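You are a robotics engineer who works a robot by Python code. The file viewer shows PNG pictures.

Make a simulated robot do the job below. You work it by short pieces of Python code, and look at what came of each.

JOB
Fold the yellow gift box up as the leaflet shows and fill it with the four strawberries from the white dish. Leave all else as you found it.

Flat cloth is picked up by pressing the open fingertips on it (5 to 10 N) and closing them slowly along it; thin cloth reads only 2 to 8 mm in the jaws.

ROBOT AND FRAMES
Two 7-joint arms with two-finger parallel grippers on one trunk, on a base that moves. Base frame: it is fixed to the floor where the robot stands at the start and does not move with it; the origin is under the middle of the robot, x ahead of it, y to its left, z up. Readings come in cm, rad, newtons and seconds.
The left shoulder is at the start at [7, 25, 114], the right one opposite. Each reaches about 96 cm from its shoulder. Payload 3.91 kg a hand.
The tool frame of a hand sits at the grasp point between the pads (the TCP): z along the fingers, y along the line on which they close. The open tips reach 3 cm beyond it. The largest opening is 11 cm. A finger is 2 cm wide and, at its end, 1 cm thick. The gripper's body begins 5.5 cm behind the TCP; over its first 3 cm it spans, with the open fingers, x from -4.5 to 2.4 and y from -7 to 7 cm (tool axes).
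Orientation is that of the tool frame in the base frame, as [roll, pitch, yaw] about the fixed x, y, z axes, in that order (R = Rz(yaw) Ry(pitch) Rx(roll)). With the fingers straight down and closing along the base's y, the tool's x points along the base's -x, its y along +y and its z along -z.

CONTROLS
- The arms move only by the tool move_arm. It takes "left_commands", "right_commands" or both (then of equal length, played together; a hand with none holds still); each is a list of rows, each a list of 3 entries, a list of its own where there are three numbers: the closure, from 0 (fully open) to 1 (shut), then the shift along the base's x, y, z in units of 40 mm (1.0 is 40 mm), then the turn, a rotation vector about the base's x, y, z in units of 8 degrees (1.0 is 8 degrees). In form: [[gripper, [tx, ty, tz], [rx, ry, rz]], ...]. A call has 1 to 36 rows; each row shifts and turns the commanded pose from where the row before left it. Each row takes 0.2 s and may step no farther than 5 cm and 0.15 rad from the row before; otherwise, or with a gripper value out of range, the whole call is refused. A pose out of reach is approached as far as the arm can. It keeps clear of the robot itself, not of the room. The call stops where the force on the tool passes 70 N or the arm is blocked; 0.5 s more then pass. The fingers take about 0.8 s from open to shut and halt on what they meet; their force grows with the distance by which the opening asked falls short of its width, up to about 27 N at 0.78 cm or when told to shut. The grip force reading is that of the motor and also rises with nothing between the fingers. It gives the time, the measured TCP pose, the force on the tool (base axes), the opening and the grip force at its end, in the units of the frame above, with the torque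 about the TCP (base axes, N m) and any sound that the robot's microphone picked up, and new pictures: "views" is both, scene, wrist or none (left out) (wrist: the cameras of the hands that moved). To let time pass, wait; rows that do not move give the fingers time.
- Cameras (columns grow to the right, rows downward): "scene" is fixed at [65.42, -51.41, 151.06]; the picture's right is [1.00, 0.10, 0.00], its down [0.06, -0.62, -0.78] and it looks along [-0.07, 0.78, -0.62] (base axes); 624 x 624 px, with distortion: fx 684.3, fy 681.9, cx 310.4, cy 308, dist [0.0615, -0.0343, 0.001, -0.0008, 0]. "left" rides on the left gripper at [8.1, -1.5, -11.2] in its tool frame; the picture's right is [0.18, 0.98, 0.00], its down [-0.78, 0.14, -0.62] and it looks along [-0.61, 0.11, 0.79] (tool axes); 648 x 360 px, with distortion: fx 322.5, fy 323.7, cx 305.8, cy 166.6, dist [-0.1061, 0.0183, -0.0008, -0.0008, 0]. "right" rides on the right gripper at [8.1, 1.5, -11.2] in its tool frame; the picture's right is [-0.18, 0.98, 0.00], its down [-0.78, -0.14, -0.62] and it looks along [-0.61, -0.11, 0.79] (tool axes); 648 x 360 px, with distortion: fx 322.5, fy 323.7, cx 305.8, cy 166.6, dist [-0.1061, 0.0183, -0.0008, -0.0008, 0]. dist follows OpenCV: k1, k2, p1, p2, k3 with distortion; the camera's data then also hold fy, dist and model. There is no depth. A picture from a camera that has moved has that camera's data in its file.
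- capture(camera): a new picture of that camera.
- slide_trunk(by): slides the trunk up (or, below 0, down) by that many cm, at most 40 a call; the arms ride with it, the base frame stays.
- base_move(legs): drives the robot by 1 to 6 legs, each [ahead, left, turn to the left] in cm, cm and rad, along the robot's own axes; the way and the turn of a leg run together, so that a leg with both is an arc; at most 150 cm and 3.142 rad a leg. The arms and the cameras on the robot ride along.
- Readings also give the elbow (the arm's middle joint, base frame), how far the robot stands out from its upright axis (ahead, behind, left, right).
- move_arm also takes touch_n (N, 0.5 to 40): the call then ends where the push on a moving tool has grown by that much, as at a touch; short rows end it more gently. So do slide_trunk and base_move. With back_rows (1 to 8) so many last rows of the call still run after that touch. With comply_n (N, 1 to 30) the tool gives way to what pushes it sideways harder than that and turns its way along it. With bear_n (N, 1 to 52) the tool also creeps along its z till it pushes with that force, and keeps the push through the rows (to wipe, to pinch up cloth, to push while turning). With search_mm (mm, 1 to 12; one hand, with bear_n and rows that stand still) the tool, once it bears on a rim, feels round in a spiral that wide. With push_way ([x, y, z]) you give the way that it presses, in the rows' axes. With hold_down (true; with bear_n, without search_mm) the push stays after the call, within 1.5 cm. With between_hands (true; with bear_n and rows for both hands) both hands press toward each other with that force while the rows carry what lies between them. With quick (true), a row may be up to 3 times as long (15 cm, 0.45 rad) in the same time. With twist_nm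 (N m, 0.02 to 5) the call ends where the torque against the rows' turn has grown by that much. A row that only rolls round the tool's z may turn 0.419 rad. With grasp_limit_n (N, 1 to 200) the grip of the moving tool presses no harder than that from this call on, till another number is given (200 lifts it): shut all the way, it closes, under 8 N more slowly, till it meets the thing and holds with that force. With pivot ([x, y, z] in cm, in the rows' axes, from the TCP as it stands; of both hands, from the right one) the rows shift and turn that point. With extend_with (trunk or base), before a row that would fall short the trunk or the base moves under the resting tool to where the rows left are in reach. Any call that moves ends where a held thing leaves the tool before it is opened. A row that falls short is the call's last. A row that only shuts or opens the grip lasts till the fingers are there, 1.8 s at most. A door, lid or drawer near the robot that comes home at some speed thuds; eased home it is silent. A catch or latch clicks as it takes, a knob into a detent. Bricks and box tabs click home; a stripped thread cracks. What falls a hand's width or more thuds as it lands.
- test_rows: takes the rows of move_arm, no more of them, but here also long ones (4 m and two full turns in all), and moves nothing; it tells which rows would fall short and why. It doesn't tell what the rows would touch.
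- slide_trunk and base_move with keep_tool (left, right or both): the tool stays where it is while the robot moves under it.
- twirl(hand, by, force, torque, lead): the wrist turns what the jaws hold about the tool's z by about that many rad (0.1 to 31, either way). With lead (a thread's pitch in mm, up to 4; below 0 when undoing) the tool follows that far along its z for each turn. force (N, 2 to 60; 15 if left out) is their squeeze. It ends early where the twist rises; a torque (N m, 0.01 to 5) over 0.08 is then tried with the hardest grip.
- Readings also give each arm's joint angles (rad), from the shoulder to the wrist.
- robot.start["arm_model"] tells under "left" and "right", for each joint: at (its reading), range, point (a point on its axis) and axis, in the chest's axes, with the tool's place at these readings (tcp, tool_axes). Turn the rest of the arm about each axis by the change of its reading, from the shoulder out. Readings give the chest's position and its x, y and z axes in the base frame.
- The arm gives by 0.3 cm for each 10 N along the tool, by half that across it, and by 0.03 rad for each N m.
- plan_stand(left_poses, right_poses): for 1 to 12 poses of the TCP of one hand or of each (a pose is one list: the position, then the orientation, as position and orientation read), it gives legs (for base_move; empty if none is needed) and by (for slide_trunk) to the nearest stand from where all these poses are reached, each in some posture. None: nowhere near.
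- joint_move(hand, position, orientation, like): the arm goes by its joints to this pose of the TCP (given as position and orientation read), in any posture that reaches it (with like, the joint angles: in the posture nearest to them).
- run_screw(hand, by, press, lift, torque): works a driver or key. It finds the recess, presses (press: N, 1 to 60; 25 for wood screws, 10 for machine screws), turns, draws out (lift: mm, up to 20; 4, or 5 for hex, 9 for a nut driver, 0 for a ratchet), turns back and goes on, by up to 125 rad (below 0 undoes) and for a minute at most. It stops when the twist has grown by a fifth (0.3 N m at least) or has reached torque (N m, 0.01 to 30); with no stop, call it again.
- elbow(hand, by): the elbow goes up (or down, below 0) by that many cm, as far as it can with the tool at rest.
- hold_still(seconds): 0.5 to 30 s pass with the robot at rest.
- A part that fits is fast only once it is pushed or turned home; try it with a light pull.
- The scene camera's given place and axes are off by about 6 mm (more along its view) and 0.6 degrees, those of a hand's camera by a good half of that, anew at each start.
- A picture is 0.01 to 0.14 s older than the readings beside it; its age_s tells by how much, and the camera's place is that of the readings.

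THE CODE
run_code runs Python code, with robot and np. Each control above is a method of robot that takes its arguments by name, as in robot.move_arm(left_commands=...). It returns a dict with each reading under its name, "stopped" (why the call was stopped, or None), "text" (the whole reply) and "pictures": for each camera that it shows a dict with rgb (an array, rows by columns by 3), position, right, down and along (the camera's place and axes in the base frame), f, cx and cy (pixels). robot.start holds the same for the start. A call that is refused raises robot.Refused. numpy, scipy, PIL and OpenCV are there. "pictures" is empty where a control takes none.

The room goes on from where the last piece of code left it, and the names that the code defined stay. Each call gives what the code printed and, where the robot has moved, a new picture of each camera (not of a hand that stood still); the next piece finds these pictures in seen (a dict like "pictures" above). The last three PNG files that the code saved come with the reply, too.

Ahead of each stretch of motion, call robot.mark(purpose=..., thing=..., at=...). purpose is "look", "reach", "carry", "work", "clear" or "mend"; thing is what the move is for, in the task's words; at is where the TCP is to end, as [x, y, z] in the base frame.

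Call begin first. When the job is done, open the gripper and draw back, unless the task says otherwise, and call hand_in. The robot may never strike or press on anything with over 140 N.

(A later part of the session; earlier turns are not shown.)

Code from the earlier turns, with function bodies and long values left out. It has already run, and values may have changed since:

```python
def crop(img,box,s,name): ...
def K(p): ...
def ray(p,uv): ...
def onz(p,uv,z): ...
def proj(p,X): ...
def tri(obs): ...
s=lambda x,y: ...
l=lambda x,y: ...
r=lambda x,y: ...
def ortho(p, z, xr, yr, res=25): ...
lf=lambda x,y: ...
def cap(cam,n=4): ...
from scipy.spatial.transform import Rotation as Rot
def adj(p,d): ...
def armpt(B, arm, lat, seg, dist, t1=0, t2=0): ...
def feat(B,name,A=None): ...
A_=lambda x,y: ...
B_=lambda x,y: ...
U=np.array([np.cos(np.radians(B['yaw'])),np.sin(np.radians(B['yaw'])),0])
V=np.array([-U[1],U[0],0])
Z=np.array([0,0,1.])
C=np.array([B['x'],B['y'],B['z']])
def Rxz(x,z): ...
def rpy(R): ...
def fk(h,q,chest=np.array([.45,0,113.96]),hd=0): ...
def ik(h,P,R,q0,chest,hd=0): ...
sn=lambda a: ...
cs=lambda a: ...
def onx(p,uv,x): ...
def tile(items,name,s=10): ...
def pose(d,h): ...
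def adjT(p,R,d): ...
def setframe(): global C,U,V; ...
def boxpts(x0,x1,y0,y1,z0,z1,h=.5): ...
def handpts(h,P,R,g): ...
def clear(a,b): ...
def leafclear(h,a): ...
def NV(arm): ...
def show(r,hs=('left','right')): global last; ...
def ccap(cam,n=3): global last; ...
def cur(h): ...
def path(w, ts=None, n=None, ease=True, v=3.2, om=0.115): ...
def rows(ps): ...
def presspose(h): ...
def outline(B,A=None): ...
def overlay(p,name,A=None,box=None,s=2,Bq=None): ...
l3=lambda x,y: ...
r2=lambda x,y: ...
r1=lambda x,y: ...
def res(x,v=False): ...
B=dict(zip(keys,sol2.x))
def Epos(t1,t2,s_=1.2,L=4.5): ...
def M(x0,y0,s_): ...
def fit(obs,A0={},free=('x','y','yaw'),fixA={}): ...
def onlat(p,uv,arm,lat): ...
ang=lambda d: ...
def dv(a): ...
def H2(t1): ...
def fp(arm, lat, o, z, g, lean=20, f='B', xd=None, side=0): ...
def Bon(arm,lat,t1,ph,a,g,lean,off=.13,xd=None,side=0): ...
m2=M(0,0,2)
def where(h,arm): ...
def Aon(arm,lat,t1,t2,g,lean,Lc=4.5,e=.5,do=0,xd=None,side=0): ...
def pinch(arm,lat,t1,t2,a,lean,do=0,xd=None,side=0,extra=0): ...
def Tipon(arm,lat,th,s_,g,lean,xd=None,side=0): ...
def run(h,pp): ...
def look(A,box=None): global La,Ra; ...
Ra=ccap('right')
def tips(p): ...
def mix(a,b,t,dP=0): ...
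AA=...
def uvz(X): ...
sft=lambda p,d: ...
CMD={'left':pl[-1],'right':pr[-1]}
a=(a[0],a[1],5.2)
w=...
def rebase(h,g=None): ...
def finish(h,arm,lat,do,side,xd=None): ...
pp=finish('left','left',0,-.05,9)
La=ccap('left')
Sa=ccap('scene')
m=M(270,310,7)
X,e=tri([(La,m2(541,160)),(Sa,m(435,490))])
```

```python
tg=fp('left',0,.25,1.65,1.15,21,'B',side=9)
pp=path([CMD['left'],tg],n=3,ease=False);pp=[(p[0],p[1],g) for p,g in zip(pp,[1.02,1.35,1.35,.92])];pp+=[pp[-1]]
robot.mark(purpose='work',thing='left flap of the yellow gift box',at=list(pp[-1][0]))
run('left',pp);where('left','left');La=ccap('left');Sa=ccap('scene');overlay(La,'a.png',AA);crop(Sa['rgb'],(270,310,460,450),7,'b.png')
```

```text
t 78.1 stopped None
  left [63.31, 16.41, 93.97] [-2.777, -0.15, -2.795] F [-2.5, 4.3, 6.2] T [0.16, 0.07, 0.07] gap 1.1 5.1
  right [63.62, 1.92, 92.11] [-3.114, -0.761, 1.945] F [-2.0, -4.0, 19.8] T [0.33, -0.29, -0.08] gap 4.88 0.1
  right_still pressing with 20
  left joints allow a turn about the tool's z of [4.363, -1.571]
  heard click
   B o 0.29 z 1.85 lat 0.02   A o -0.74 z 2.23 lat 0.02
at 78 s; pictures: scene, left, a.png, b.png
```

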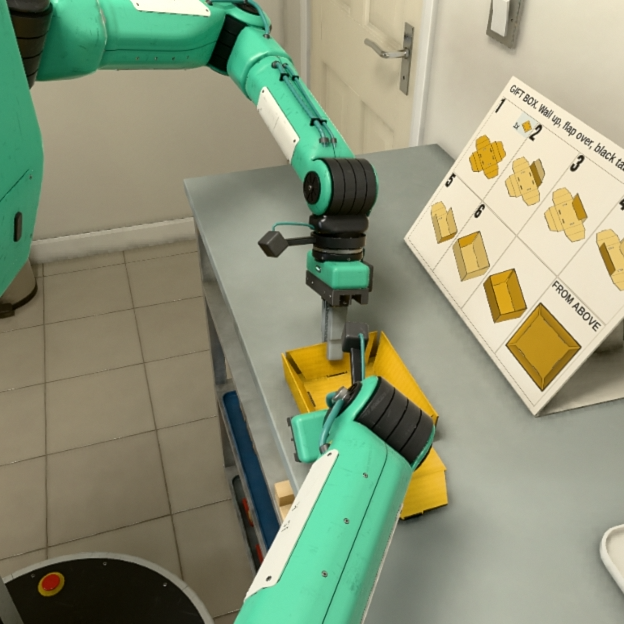

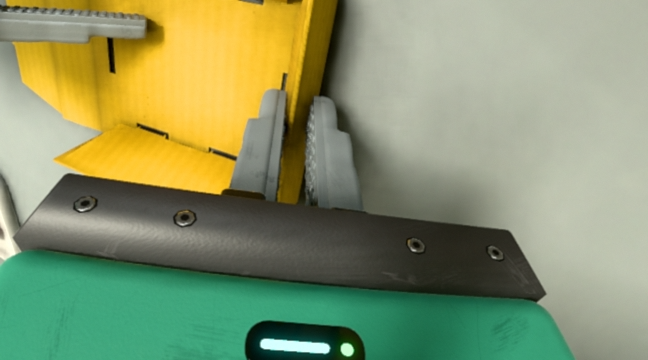

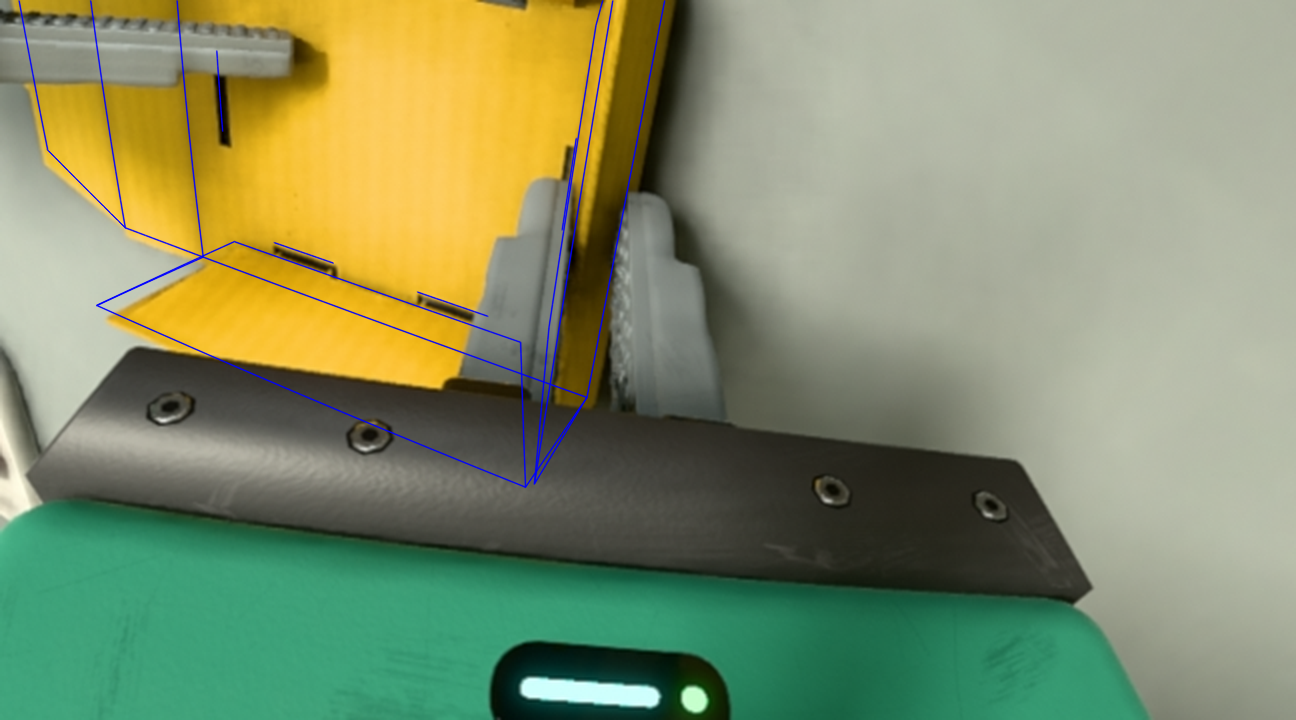

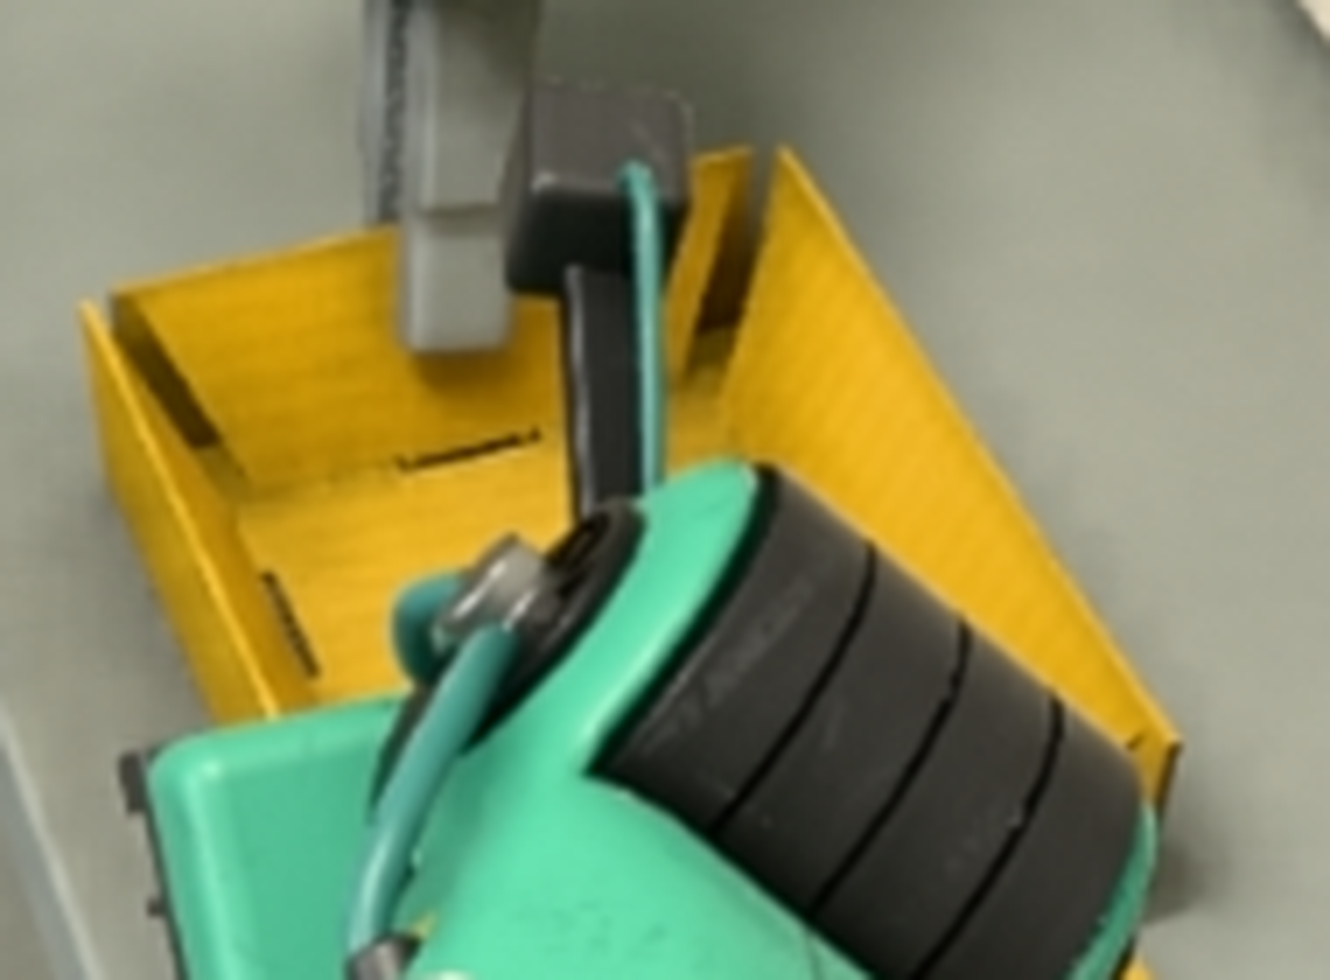

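```python
for sl,lat,sr in((25,1,-12),(30,1,-12),(22,1.5,-15),(-28,-1,12)):
    Lp=fp('left',lat,-3.8,.5,5,-2,'A',side=sl)
    print(sl,sr,[round(float(clear(Lp,Bon('right',0,*q,side=sr))),1) for q in[(102,104,1.4,1.4,-10),(66,109,1.4,.6,-20),(48,113,1.4,.6,-24),(34,116,1.4,.6,-28)]],[round(float(clear(Lp,Aon('right',0,*q,side=sr*.7))),1) for q in[(63,60,5.2,12),(78,94,5.2,12)]],round(leafclear('left',Lp),1))
rebase('left');rebase('right',5.);l0=CMD['left'];r0=CMD['right'];Lm=cur('left')
piv=C+V*(B['a']+.1)-.25*Z;Rt=Rot.from_rotvec(-U*np.radians(6.8)).as_matrix();Lt=(piv+Rt@(Lm[0]-piv)+.05*Z,Rt@Lm[1],.92)
en=fp('right',0,9.4,1.6,6,33,side=-8);r1_=sft(r0,1.8*Z-.5*V);r2_=mix(sft(r0,4.6*Z-4*V),en,.13)
pr=path([r0,r1_,r2_,mix(r2_,en,.72,2*Z-1.3*V),en],ts=[0,1.2,3.2,10.5,13.3],n=14)
pl=[l0]*7+path([l0,Lt],n=4)+[Lt]*3
for a in pr:print(tips(a))
print(len(pl),len(pr),max(np.linalg.norm(r_[2])*8 for r_ in rows(pl)+rows(pr)),min(clear(a,b) for a,b in zip(pl,pr)))
print(robot.test_rows(left_commands=rows(pl),right_commands=rows(pr))['text'])
```

```text
25 -12 [0.6, 1.0, 0.2, 0.1] [7.9, 4.9] 13.6
30 -12 [0.6, 1.4, 1.1, 0.1] [8.0, 5.3] 11.7
22 -15 [0.6, 1.2, 0.4, 0.1] [7.9, 5.0] 13.6
-28 12 [1.1, 1.2, 0.9, 0.5] [7.9, 5.1] 21.2
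[[-7.3, -2.6, 0.0], [-2.3, -2.6, -0.1]]
[[-7.3, -2.7, 0.8], [-2.3, -2.7, 0.7]]
[[-7.2, -3.6, 2.3], [-2.2, -3.5, 2.2]]
[[-7.0, -6.5, 3.7], [-1.9, -6.1, 4.0]]
[[-6.6, -8.7, 4.1], [-1.5, -7.7, 4.9]]
[[-6.1, -10.2, 4.2], [-1.2, -8.8, 5.4]]
[[-5.6, -11.7, 4.2], [-0.9, -9.7, 5.8]]
[[-5.1, -13.0, 4.2], [-0.7, -10.5, 6.2]]
[[-4.4, -14.2, 4.2], [-0.5, -11.1, 6.6]]
[[-3.7, -15.1, 4.1], [-0.4, -11.6, 6.8]]
[[-3.0, -15.9, 4.0], [-0.3, -11.9, 7.0]]
[[-2.1, -16.5, 3.9], [-0.1, -12.1, 7.0]]
[[-1.3, -16.9, 3.2], [-0.0, -12.2, 6.5]]
[[-0.4, -17.2, 2.2], [0.0, -12.3, 5.4]]
[[0.0, -17.3, 1.6], [-0.0, -12.3, 4.9]]
15 15 8.551777159489019 8.208116101892465
every row is in reach
at 78 s; pictures: scene
```

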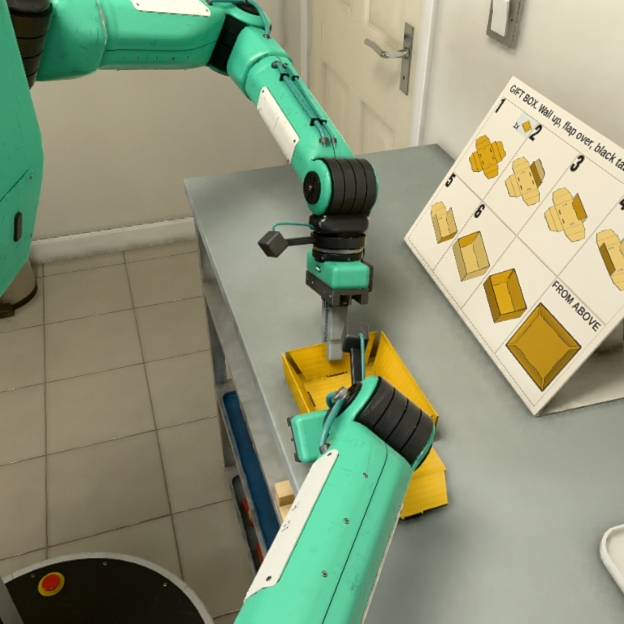

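```python
for g,sl,lat,sr in((9,25,1.5,-18),(9,33,1,-18),(9,38,.5,-20),(6,38,.5,-20),(9,-33,-1,18),(9,-33,-1,0)):
    Lp=fp('left',lat,-3.5,.5,g,-1.5,'A',side=sl)
    print(g,sl,sr,[round(float(clear(Lp,Bon('right',.5*np.sign(sr),*q,side=sr))),1) for q in[(100,102,1.4,1.4,-9),(66,109,1.4,.6,-20),(48,113,1.4,.6,-24),(34,116,1.4,.6,-26)]],round(leafclear('left',Lp),1))
print(ik('right',*Bon('right',-.5,34,116,1.4,.6,-26,side=-18)[:2],np.array(last['right_joint angles'])-[0,0,0,0,0,0,1.5],np.array(last['chest position'])))
print(ik('left',*fp('left',1,-3.5,.5,9,-1.5,'A',side=33)[:2],np.array(last['left_joint angles']),np.array(last['chest position'])))
```

```text
9 25 -18 [3.5, 3.9, 3.6, 3.3] 13.2
9 33 -18 [3.9, 4.2, 4.9, 4.5] 10.7
9 38 -20 [4.5, 4.9, 5.6, 5.6] 9.2
6 38 -20 [3.3, 3.9, 4.6, 4.8] 9.1
9 -33 18 [5.7, 5.6, 5.0, 4.4] 21.3
9 -33 0 [3.5, 2.9, 2.7, 2.9] 21.3
(array([ 1.15,  0.15, -1.65,  1.8 , -2.45,  1.85, -2.  ]), np.float64(0.0003967421496480023))
(array([ 1.13,  0.81, -1.54,  1.7 ,  1.78, -1.52,  1.26]), np.float64(0.0003320556976286678))
at 78 s; pictures: none, as the robot has not moved
```

```python
r1_=sft(r0,1.9*Z-.4*V-.3*U);r2_=mix(sft(r0,5.6*Z-3.5*V-.6*U),en,.13)
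pr=path([r0,r1_,r2_,mix(r2_,en,.72,1.8*Z-1.3*V),en],ts=[0,1.2,3.2,10.7,13.7],n=15)
pl=[l0]*8+path([l0,Lt],n=4)+[Lt]*3
robot.mark(purpose='reach',thing='right flap of the yellow gift box',at=list(en[0]))
show(robot.move_arm(left_commands=rows(pl),right_commands=rows(pr)));where('left','left');where('right','right');CMD={'left':pl[-1],'right':pr[-1]};print(pl[-1][0],pr[-1][0])
look(AA);Sa=ccap('scene');overlay(Sa,'c.png',AA,(240,250,540,530),4)
```

```text
t 82.2 stopped None
  left [62.99, 16.92, 93.98] [-2.654, -0.144, -2.815] F [0.0, 0.4, 0.1] T [0.04, 0.06, -0.03] gap 1.11 5.8
  right [72.01, -7.36, 94.89] [2.569, 0.116, -2.834] F [-0.5, 0.6, 0.8] T [-0.02, -0.02, 0.02] gap 5.87 0.0
  left joints allow a turn about the tool's z of [4.189, -1.745]
  right joints allow a turn about the tool's z of [5.411, -0.524]
   B o 0.54 z 1.94 lat -0.08   A o -0.44 z 2.45 lat -0.08
   B o 9.53 z 1.64 lat -0.38   A o 4.59 z 4.80 lat -0.29
[63.08 16.95 93.9 ] [72.28 -7.08 94.89]
at 82 s; pictures: scene, right, left, a.png, b.png, c.png
```

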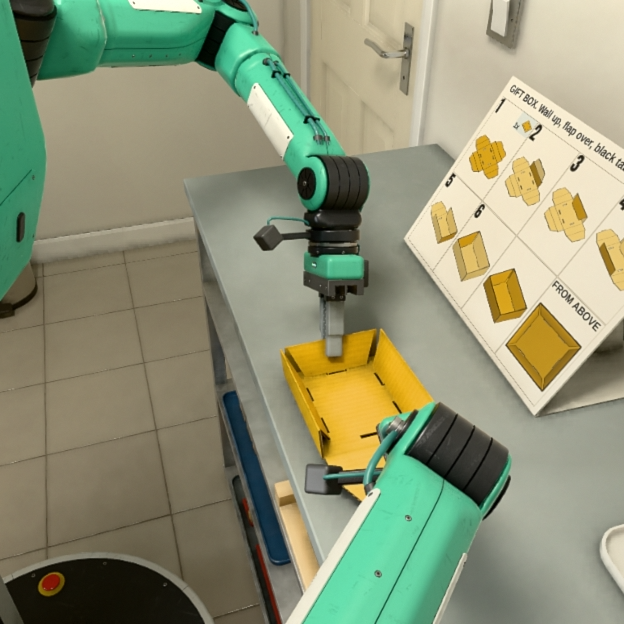

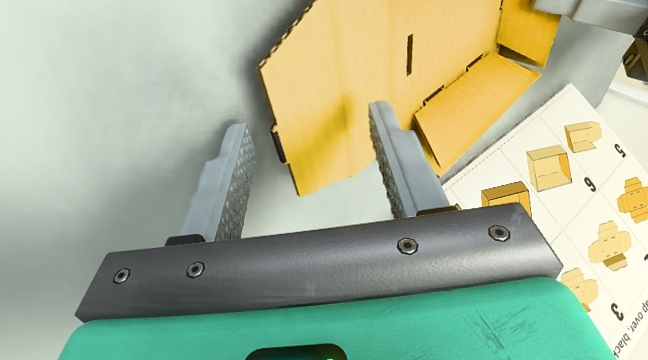

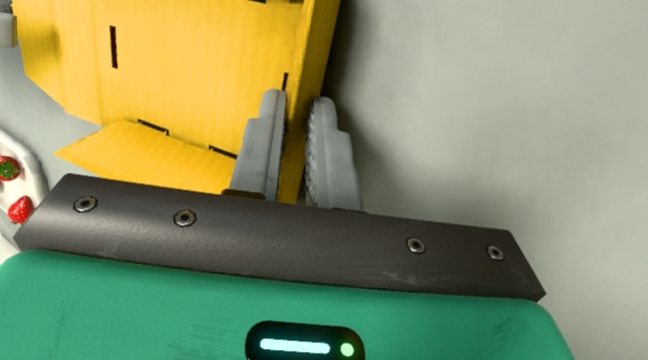

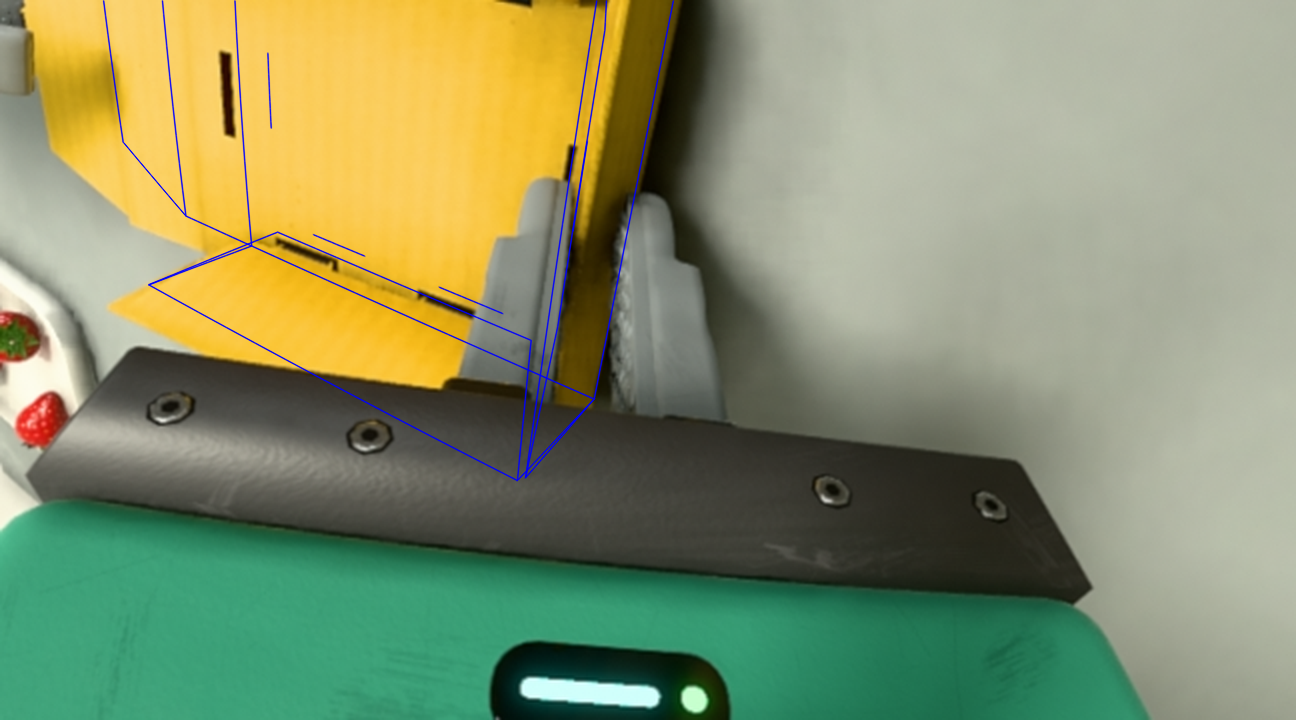

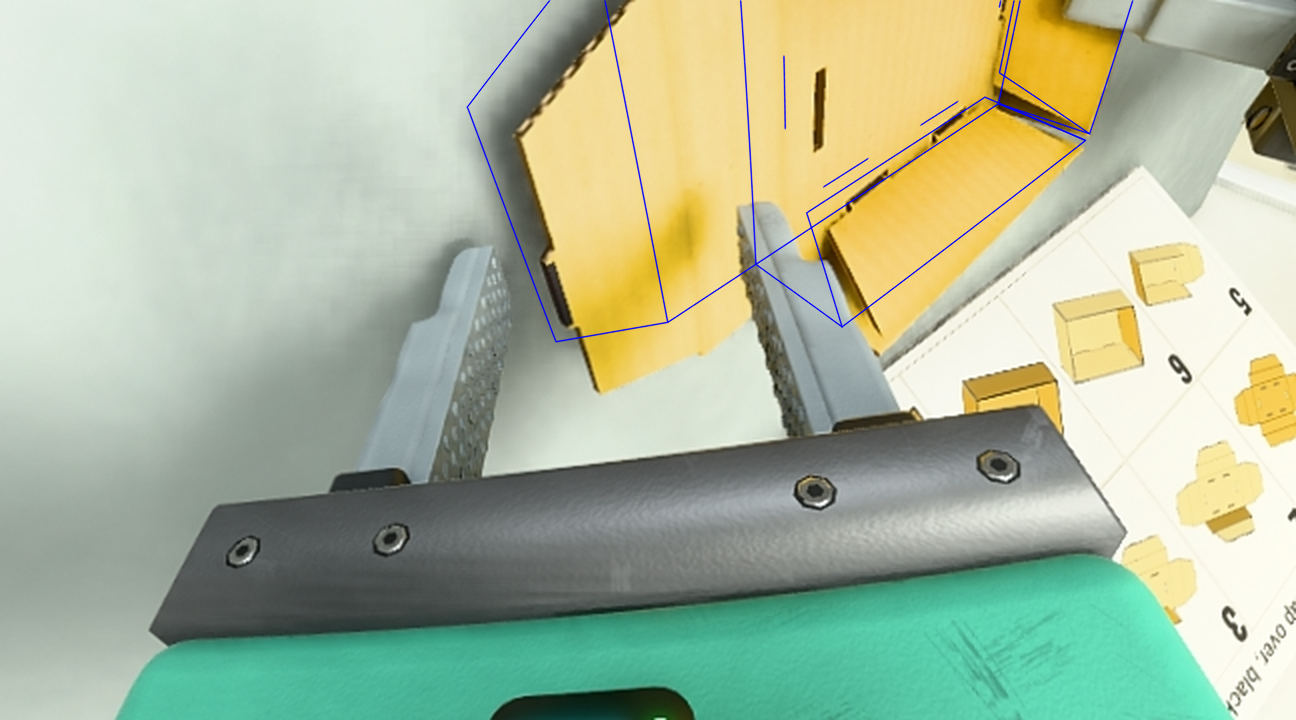

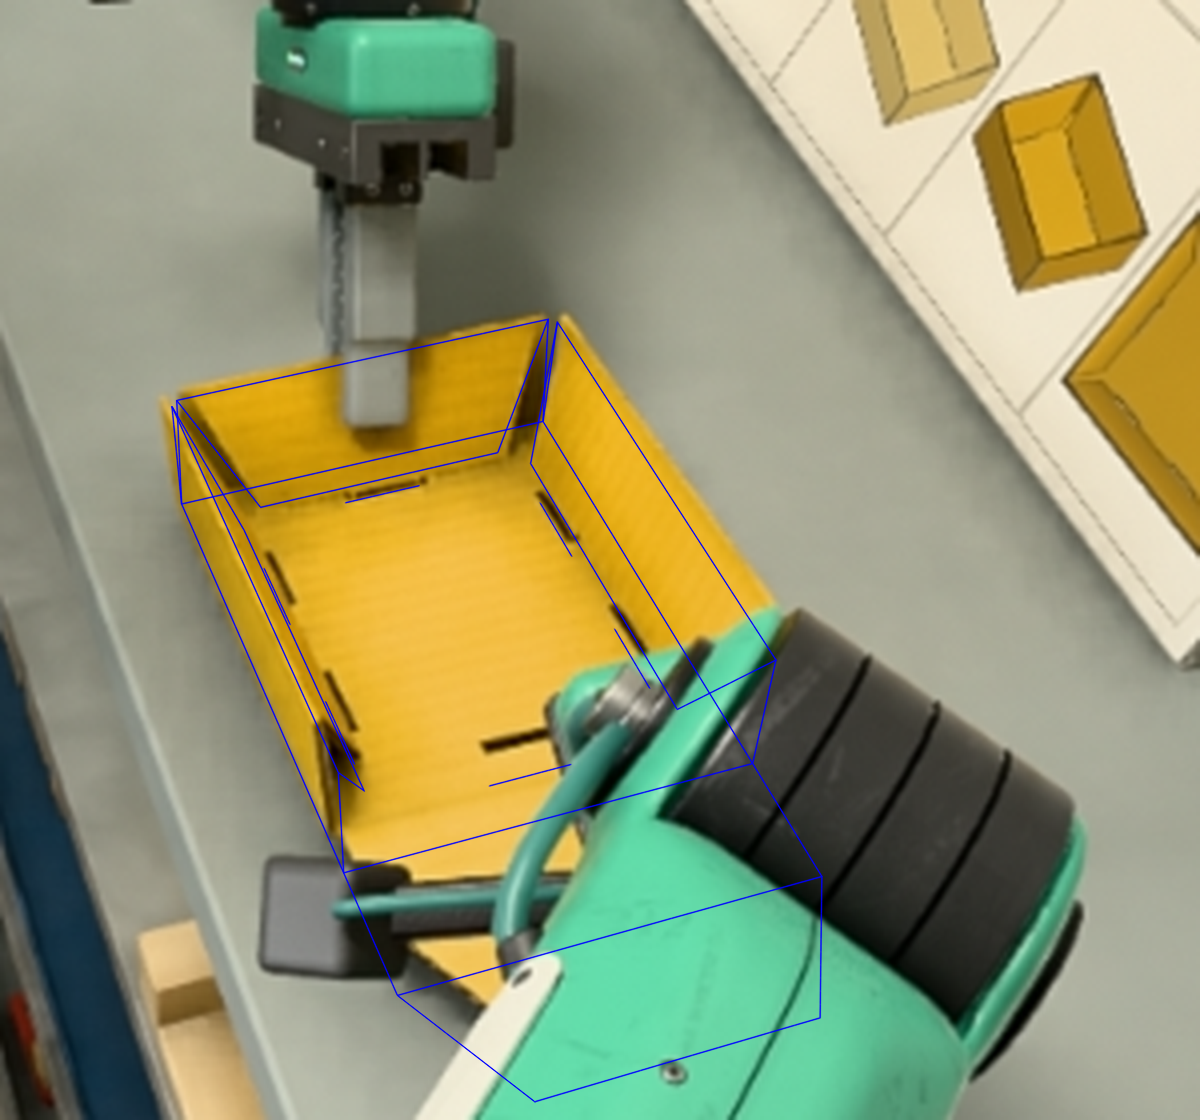

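```python
X,e=tri([(La,m2(52,151)),(Ra,m2(602,393))]);tq=uvz(X);print(tq,e)
to=-tq[1]-B['a']+.36;tz=tq[2]-.2;oE=to+.1-(tz-.9)*np.tan(np.radians(33));print(to,tz,oE)
assert 7.2<oE<8.1
a=cur('right');a=(a[0],a[1],6.)
tR=fp('right',0,oE,.9,6,33,side=-8)
pr=path([a,tR],n=3,ease=False)+[tR]*7
l0=cur('left');l0=(l0[0],l0[1],.92)
Lp=fp('left',1,-3.6,1.6,9,-3,'A',side=30);lo=fp('left',.2,-2.0,3.5,3.8,23,'A',side=13)
pl=[l0]*3+path([l0,lo,Lp],ts=[0,1.5,6],n=7)
print(max(np.linalg.norm(r_[2])*8 for r_ in rows(pl)),[tips(p) for p in pl[3:]])
robot.mark(purpose='reach',thing='right flap of the yellow gift box',at=list(tR[0]))
show(robot.move_arm(left_commands=rows(pl),right_commands=rows(pr)));where('left','left');where('right','right');CMD={'left':pl[-1],'right':pr[-1]}
```

```text
[  4.06 -16.62   2.92] [np.float64(0.035871697159242995), np.float64(0.035871697159220506)]
9.032911177572835 2.72004294370453 7.950961469985564
8.116055804842786 [[[-0.1, 7.6, 2.4], [-0.1, 8.4, 2.0]], [[0.0, 7.0, 2.9], [0.0, 8.7, 2.0]], [[0.2, 5.9, 3.5], [0.2, 9.4, 2.0]], [[0.4, 5.3, 3.6], [0.4, 10.3, 1.9]], [[0.6, 4.7, 3.4], [0.6, 11.1, 1.8]], [[0.8, 4.3, 2.9], [0.7, 12.0, 1.9]], [[0.9, 4.2, 2.1], [0.9, 12.9, 2.0]], [[1.0, 4.3, 1.6], [1.0, 13.3, 2.1]]]
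t 84.5 stopped None
  left [65.28, 17.13, 93.64] [3.089, -0.526, -2.719] F [0.1, -0.5, -0.6] T [-0.01, 0.01, 0.0] gap 8.99 0.1
  right [71.64, -5.55, 94.19] [2.562, 0.115, -2.82] F [-0.2, 0.6, 0.0] T [0.02, 0.01, 0.01] gap 5.87 0.0
  left joints allow a turn about the tool's z of [4.189, -1.745]
  right joints allow a turn about the tool's z of [5.411, -0.524]
   B o 5.29 z 2.09 lat 1.13   A o -3.69 z 1.68 lat 1.10
   B o 7.69 z 0.93 lat -0.00   A o 2.76 z 4.13 lat 0.02
at 85 s; pictures: scene, right, left
```

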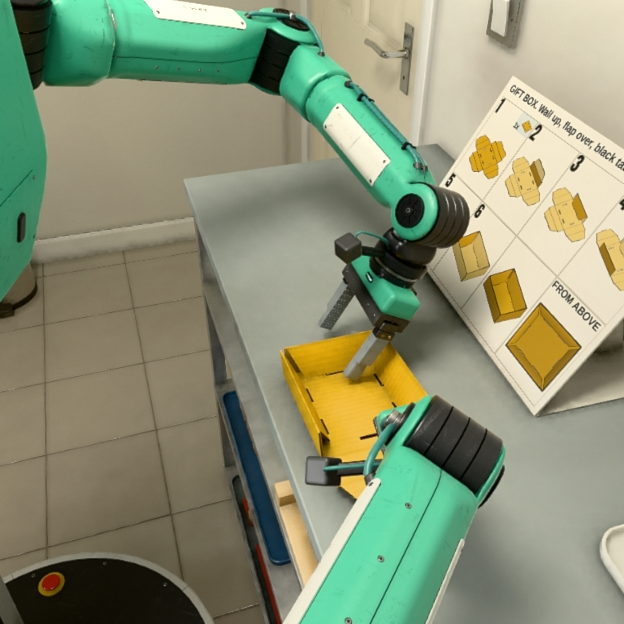

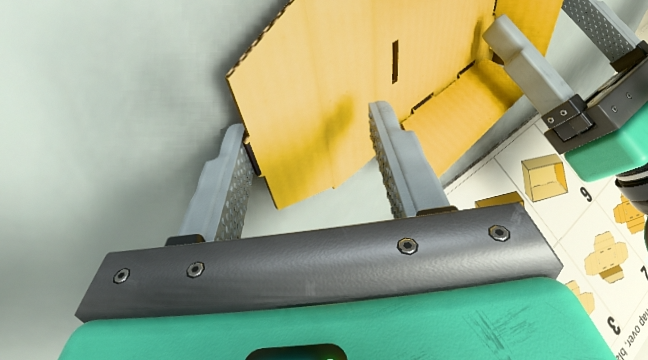

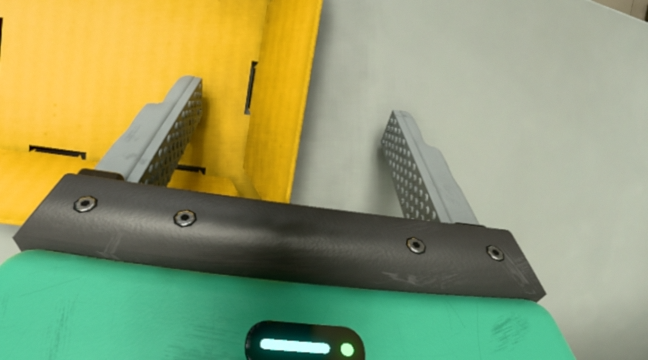

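```python
c=1-9/11
robot.mark(purpose='work',thing='yellow gift box',at=list(CMD['left'][0]-1.1*Z))
show(robot.move_arm(left_commands=[[c,[0,0,-.09],[0,0,0]]]*2+[[c,[0,0,0],[0,0,0]]]*2,bear_n=16,push_way=[0,0,-1],hold_down=True));where('left','left');where('right','right')
AA['right']=(12,4);look(AA);Sa=ccap('scene');overlay(Sa,'c.png',AA,(240,250,540,530),4)
```

```text
t 85.6 stopped None
  left [65.22, 17.01, 92.47] [3.106, -0.529, -2.734] F [-3.4, 4.3, 16.3] T [-0.63, -0.09, -0.07] gap 8.86 0.1
  right [71.67, -5.69, 94.2] [2.563, 0.115, -2.81] F [-0.1, -2.2, -0.3] T [-0.08, -0.01, -0.06] gap 5.86 0.9
  left_mean force [-2.92, 3.69, 17.56]
  left_still pressing with 16
  right_mean force [1.05, -1.58, -0.6]
  left joints allow a turn about the tool's z of [4.189, -1.745]
   B o 5.11 z 0.85 lat 1.05   A o -3.74 z 0.58 lat 0.96
   B o 7.82 z 0.95 lat -0.02   A o 2.90 z 4.13 lat -0.05
at 86 s; pictures: scene, left, a.png, b.png, c.png
```

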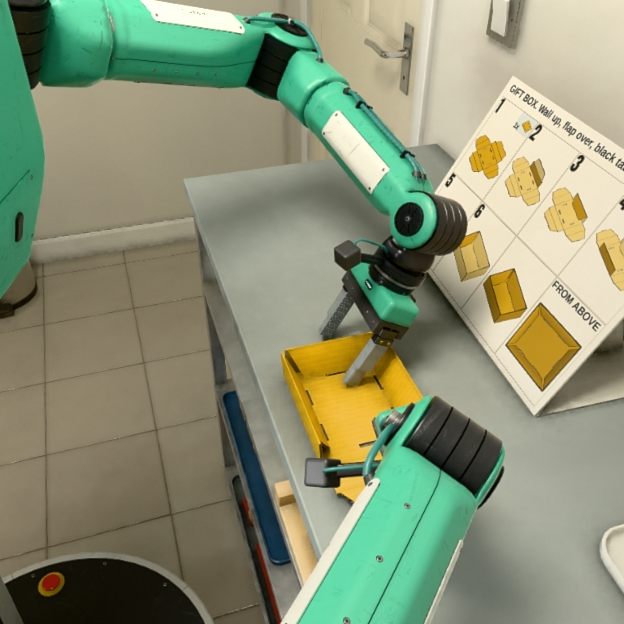

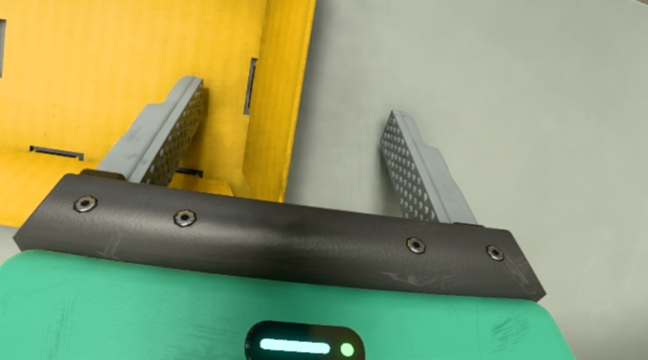

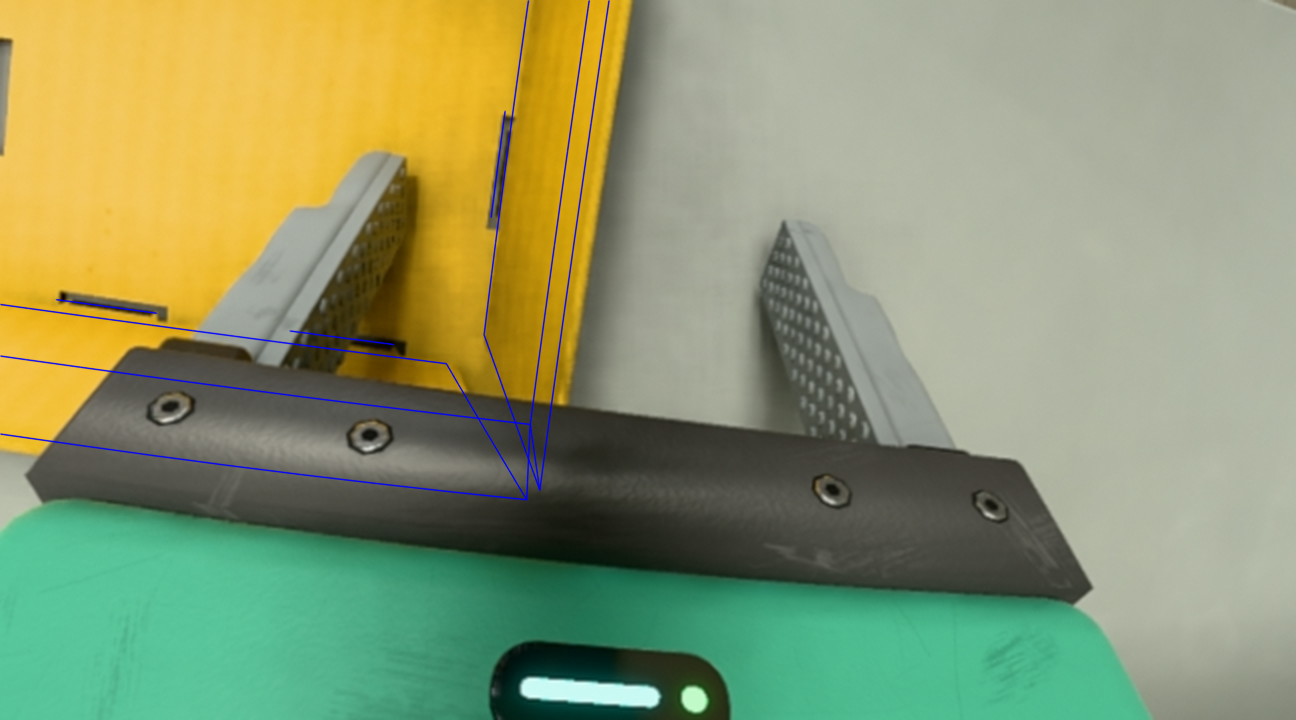

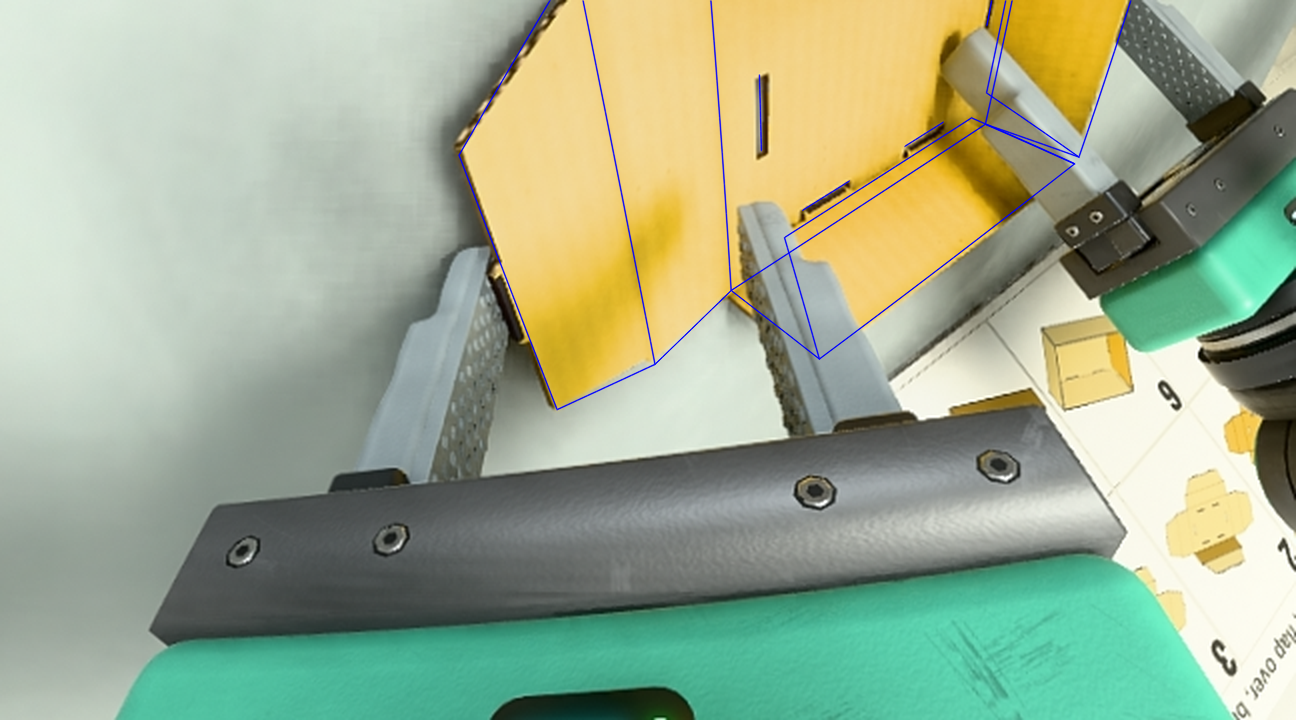

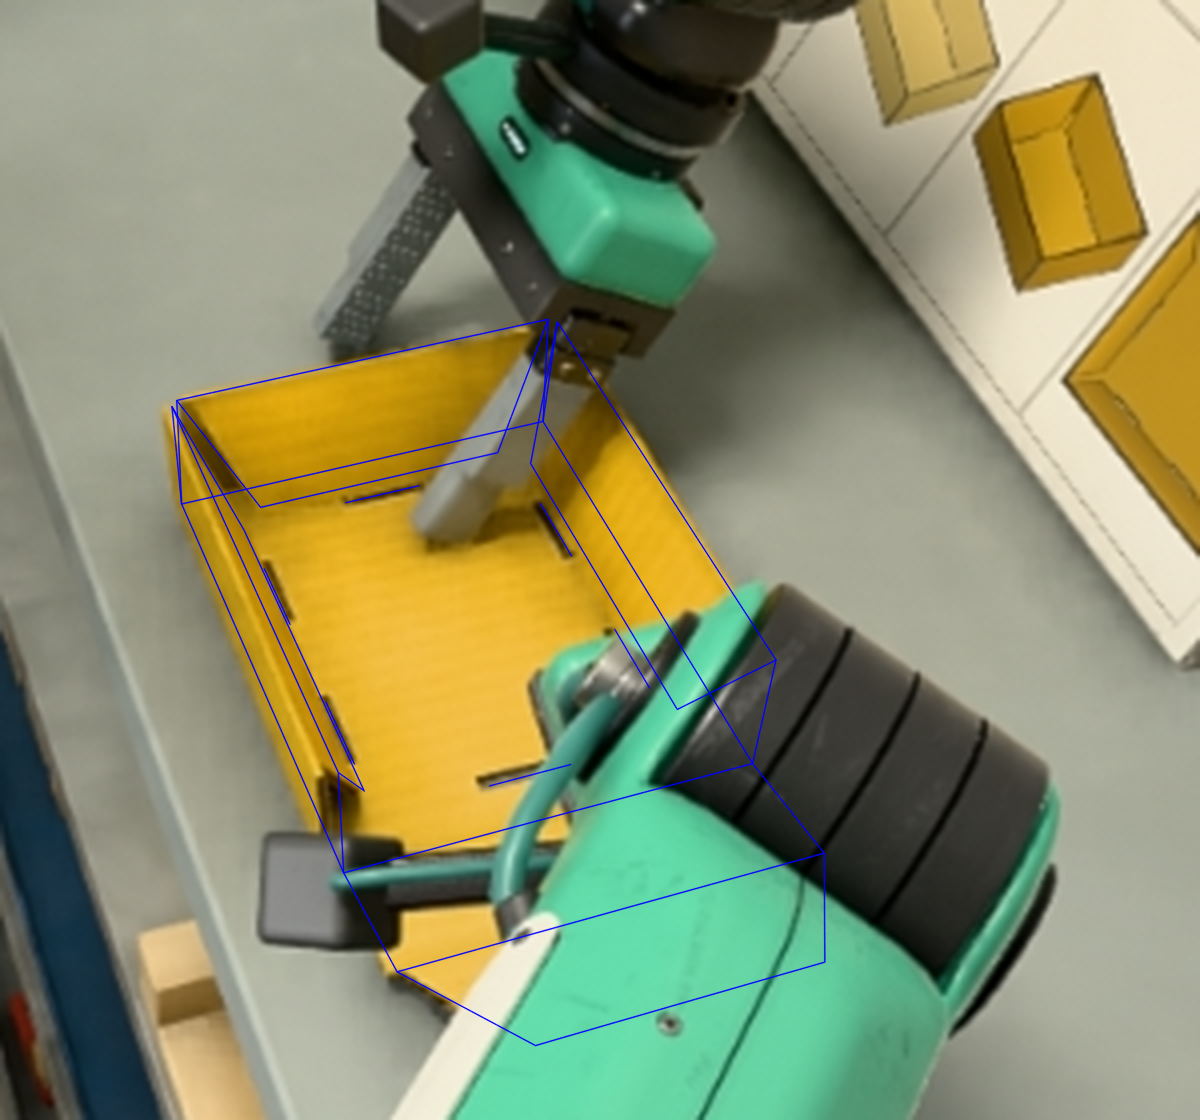

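```python
d_=.08*V-.1*U;B['x']+=d_[0];B['y']+=d_[1];B['yaw']=22.4;setframe();rebase('right');where('right','right')
sd=-18
w=[CMD['right'],Tipon('right',0,26,1.5,6,32,side=-10),Tipon('right',0,41,1.9,6,29,side=-13),Tipon('right',-.1,56,2.6,6,24,side=-15),Bon('right',-.3,71,73,1.5,4.2,17,side=-17),Bon('right',-.4,87,89,1.4,2.4,4,side=sd),Bon('right',-.4,101,103,1.4,1.4,-9,side=sd)]
pa=path(w,ts=[0,2,3.7,5.4,7.2,9.2,11.3],n=12)
w=[pa[-1],Bon('right',-.4,89,102,1.4,.6,-14,.3,side=sd),Bon('right',-.4,66,109,1.45,.6,-20,.3,side=sd),Bon('right',-.4,48,113,1.5,.6,-24,.3,side=sd),Bon('right',-.4,35,116,1.55,.6,-27,.3,side=sd)]
pb=path(w,ts=[0,1.5,4,5.8,7.3],n=8);pb=[(p[0],p[1],.6) for p in pb]
pp=pa+pb[1:]
w=[pb[-1],fp('right',-.4,1.5,4.6,2.6,-20,'A',side=-17),fp('right',-.2,1.3,8.3,4,0,'A',side=-12)]
pc=path(w,ts=[0,1.5,5],n=5)
cl=[round(float(clear(cur('left'),p)),1) for p in pp+pc[1:]];print(cl)
t=robot.test_rows(right_commands=rows(pp+pc[1:]))['text'];print(t)
if min(cl)>2.5 and 'every' in t:
    robot.mark(purpose='work',thing='right wall of the yellow gift box',at=list(pb[-1][0]))
    run('right',pp);where('right','right')
    if not last['stopped']:
        robot.mark(purpose='reach',thing='right flap of the yellow gift box',at=list(pc[-1][0]))
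        run('right',[CMD['right']]+pc[1:]);where('right','right')
    AA['right']=(51,35);Ra=ccap('right');overlay(Ra,'a.png',AA);crop(Ra['rgb'],(200,0,420,220),5,'b.png')
```

```text
B o 7.90 z 0.95 lat 0.22   A o 2.98 z 4.13 lat 0.15
[12.5, 12.5, 12.2, 11.7, 10.7, 9.5, 8.4, 8.0, 7.8, 7.5, 5.9, 4.1, 3.2, 3.3, 3.5, 3.5, 3.6, 3.9, 4.2, 3.8, 3.5, 4.3, 5.4, 6.9, 9.0, 9.9]
every row is in reach
t 89.9 stopped None
  left [65.22, 17.03, 92.47] [3.111, -0.53, -2.735] F [-2.1, 2.1, 15.2] T [-0.64, -0.05, -0.09] gap 8.88 0.0
  right [68.55, -1.12, 95.57] [-2.65, 0.284, -2.608] F [-1.4, -0.3, 3.3] T [0.04, 0.02, -0.01] gap 0.65 1.5
  left_still pressing with 16
  right joints allow a turn about the tool's z of [5.236, -1.396]
   B o 3.14 z 4.01 lat -0.43   A o 2.56 z 3.72 lat -0.43
t 91.4 stopped None
  left [65.23, 17.02, 92.47] [3.109, -0.53, -2.735] F [-2.1, 1.2, 15.6] T [-0.65, -0.07, -0.12] gap 8.88 0.1
  right [69.67, -2.53, 100.43] [-3.141, 0.216, -2.75] F [-0.1, -0.1, -0.4] T [0.0, -0.01, -0.03] gap 3.95 0.0
  left_still pressing with 16
  right joints allow a turn about the tool's z of [5.411, -1.047]
   B o 5.30 z 8.35 lat -0.21   A o 1.35 z 8.35 lat -0.21
at 91 s; pictures: scene, right, a.png, b.png
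```

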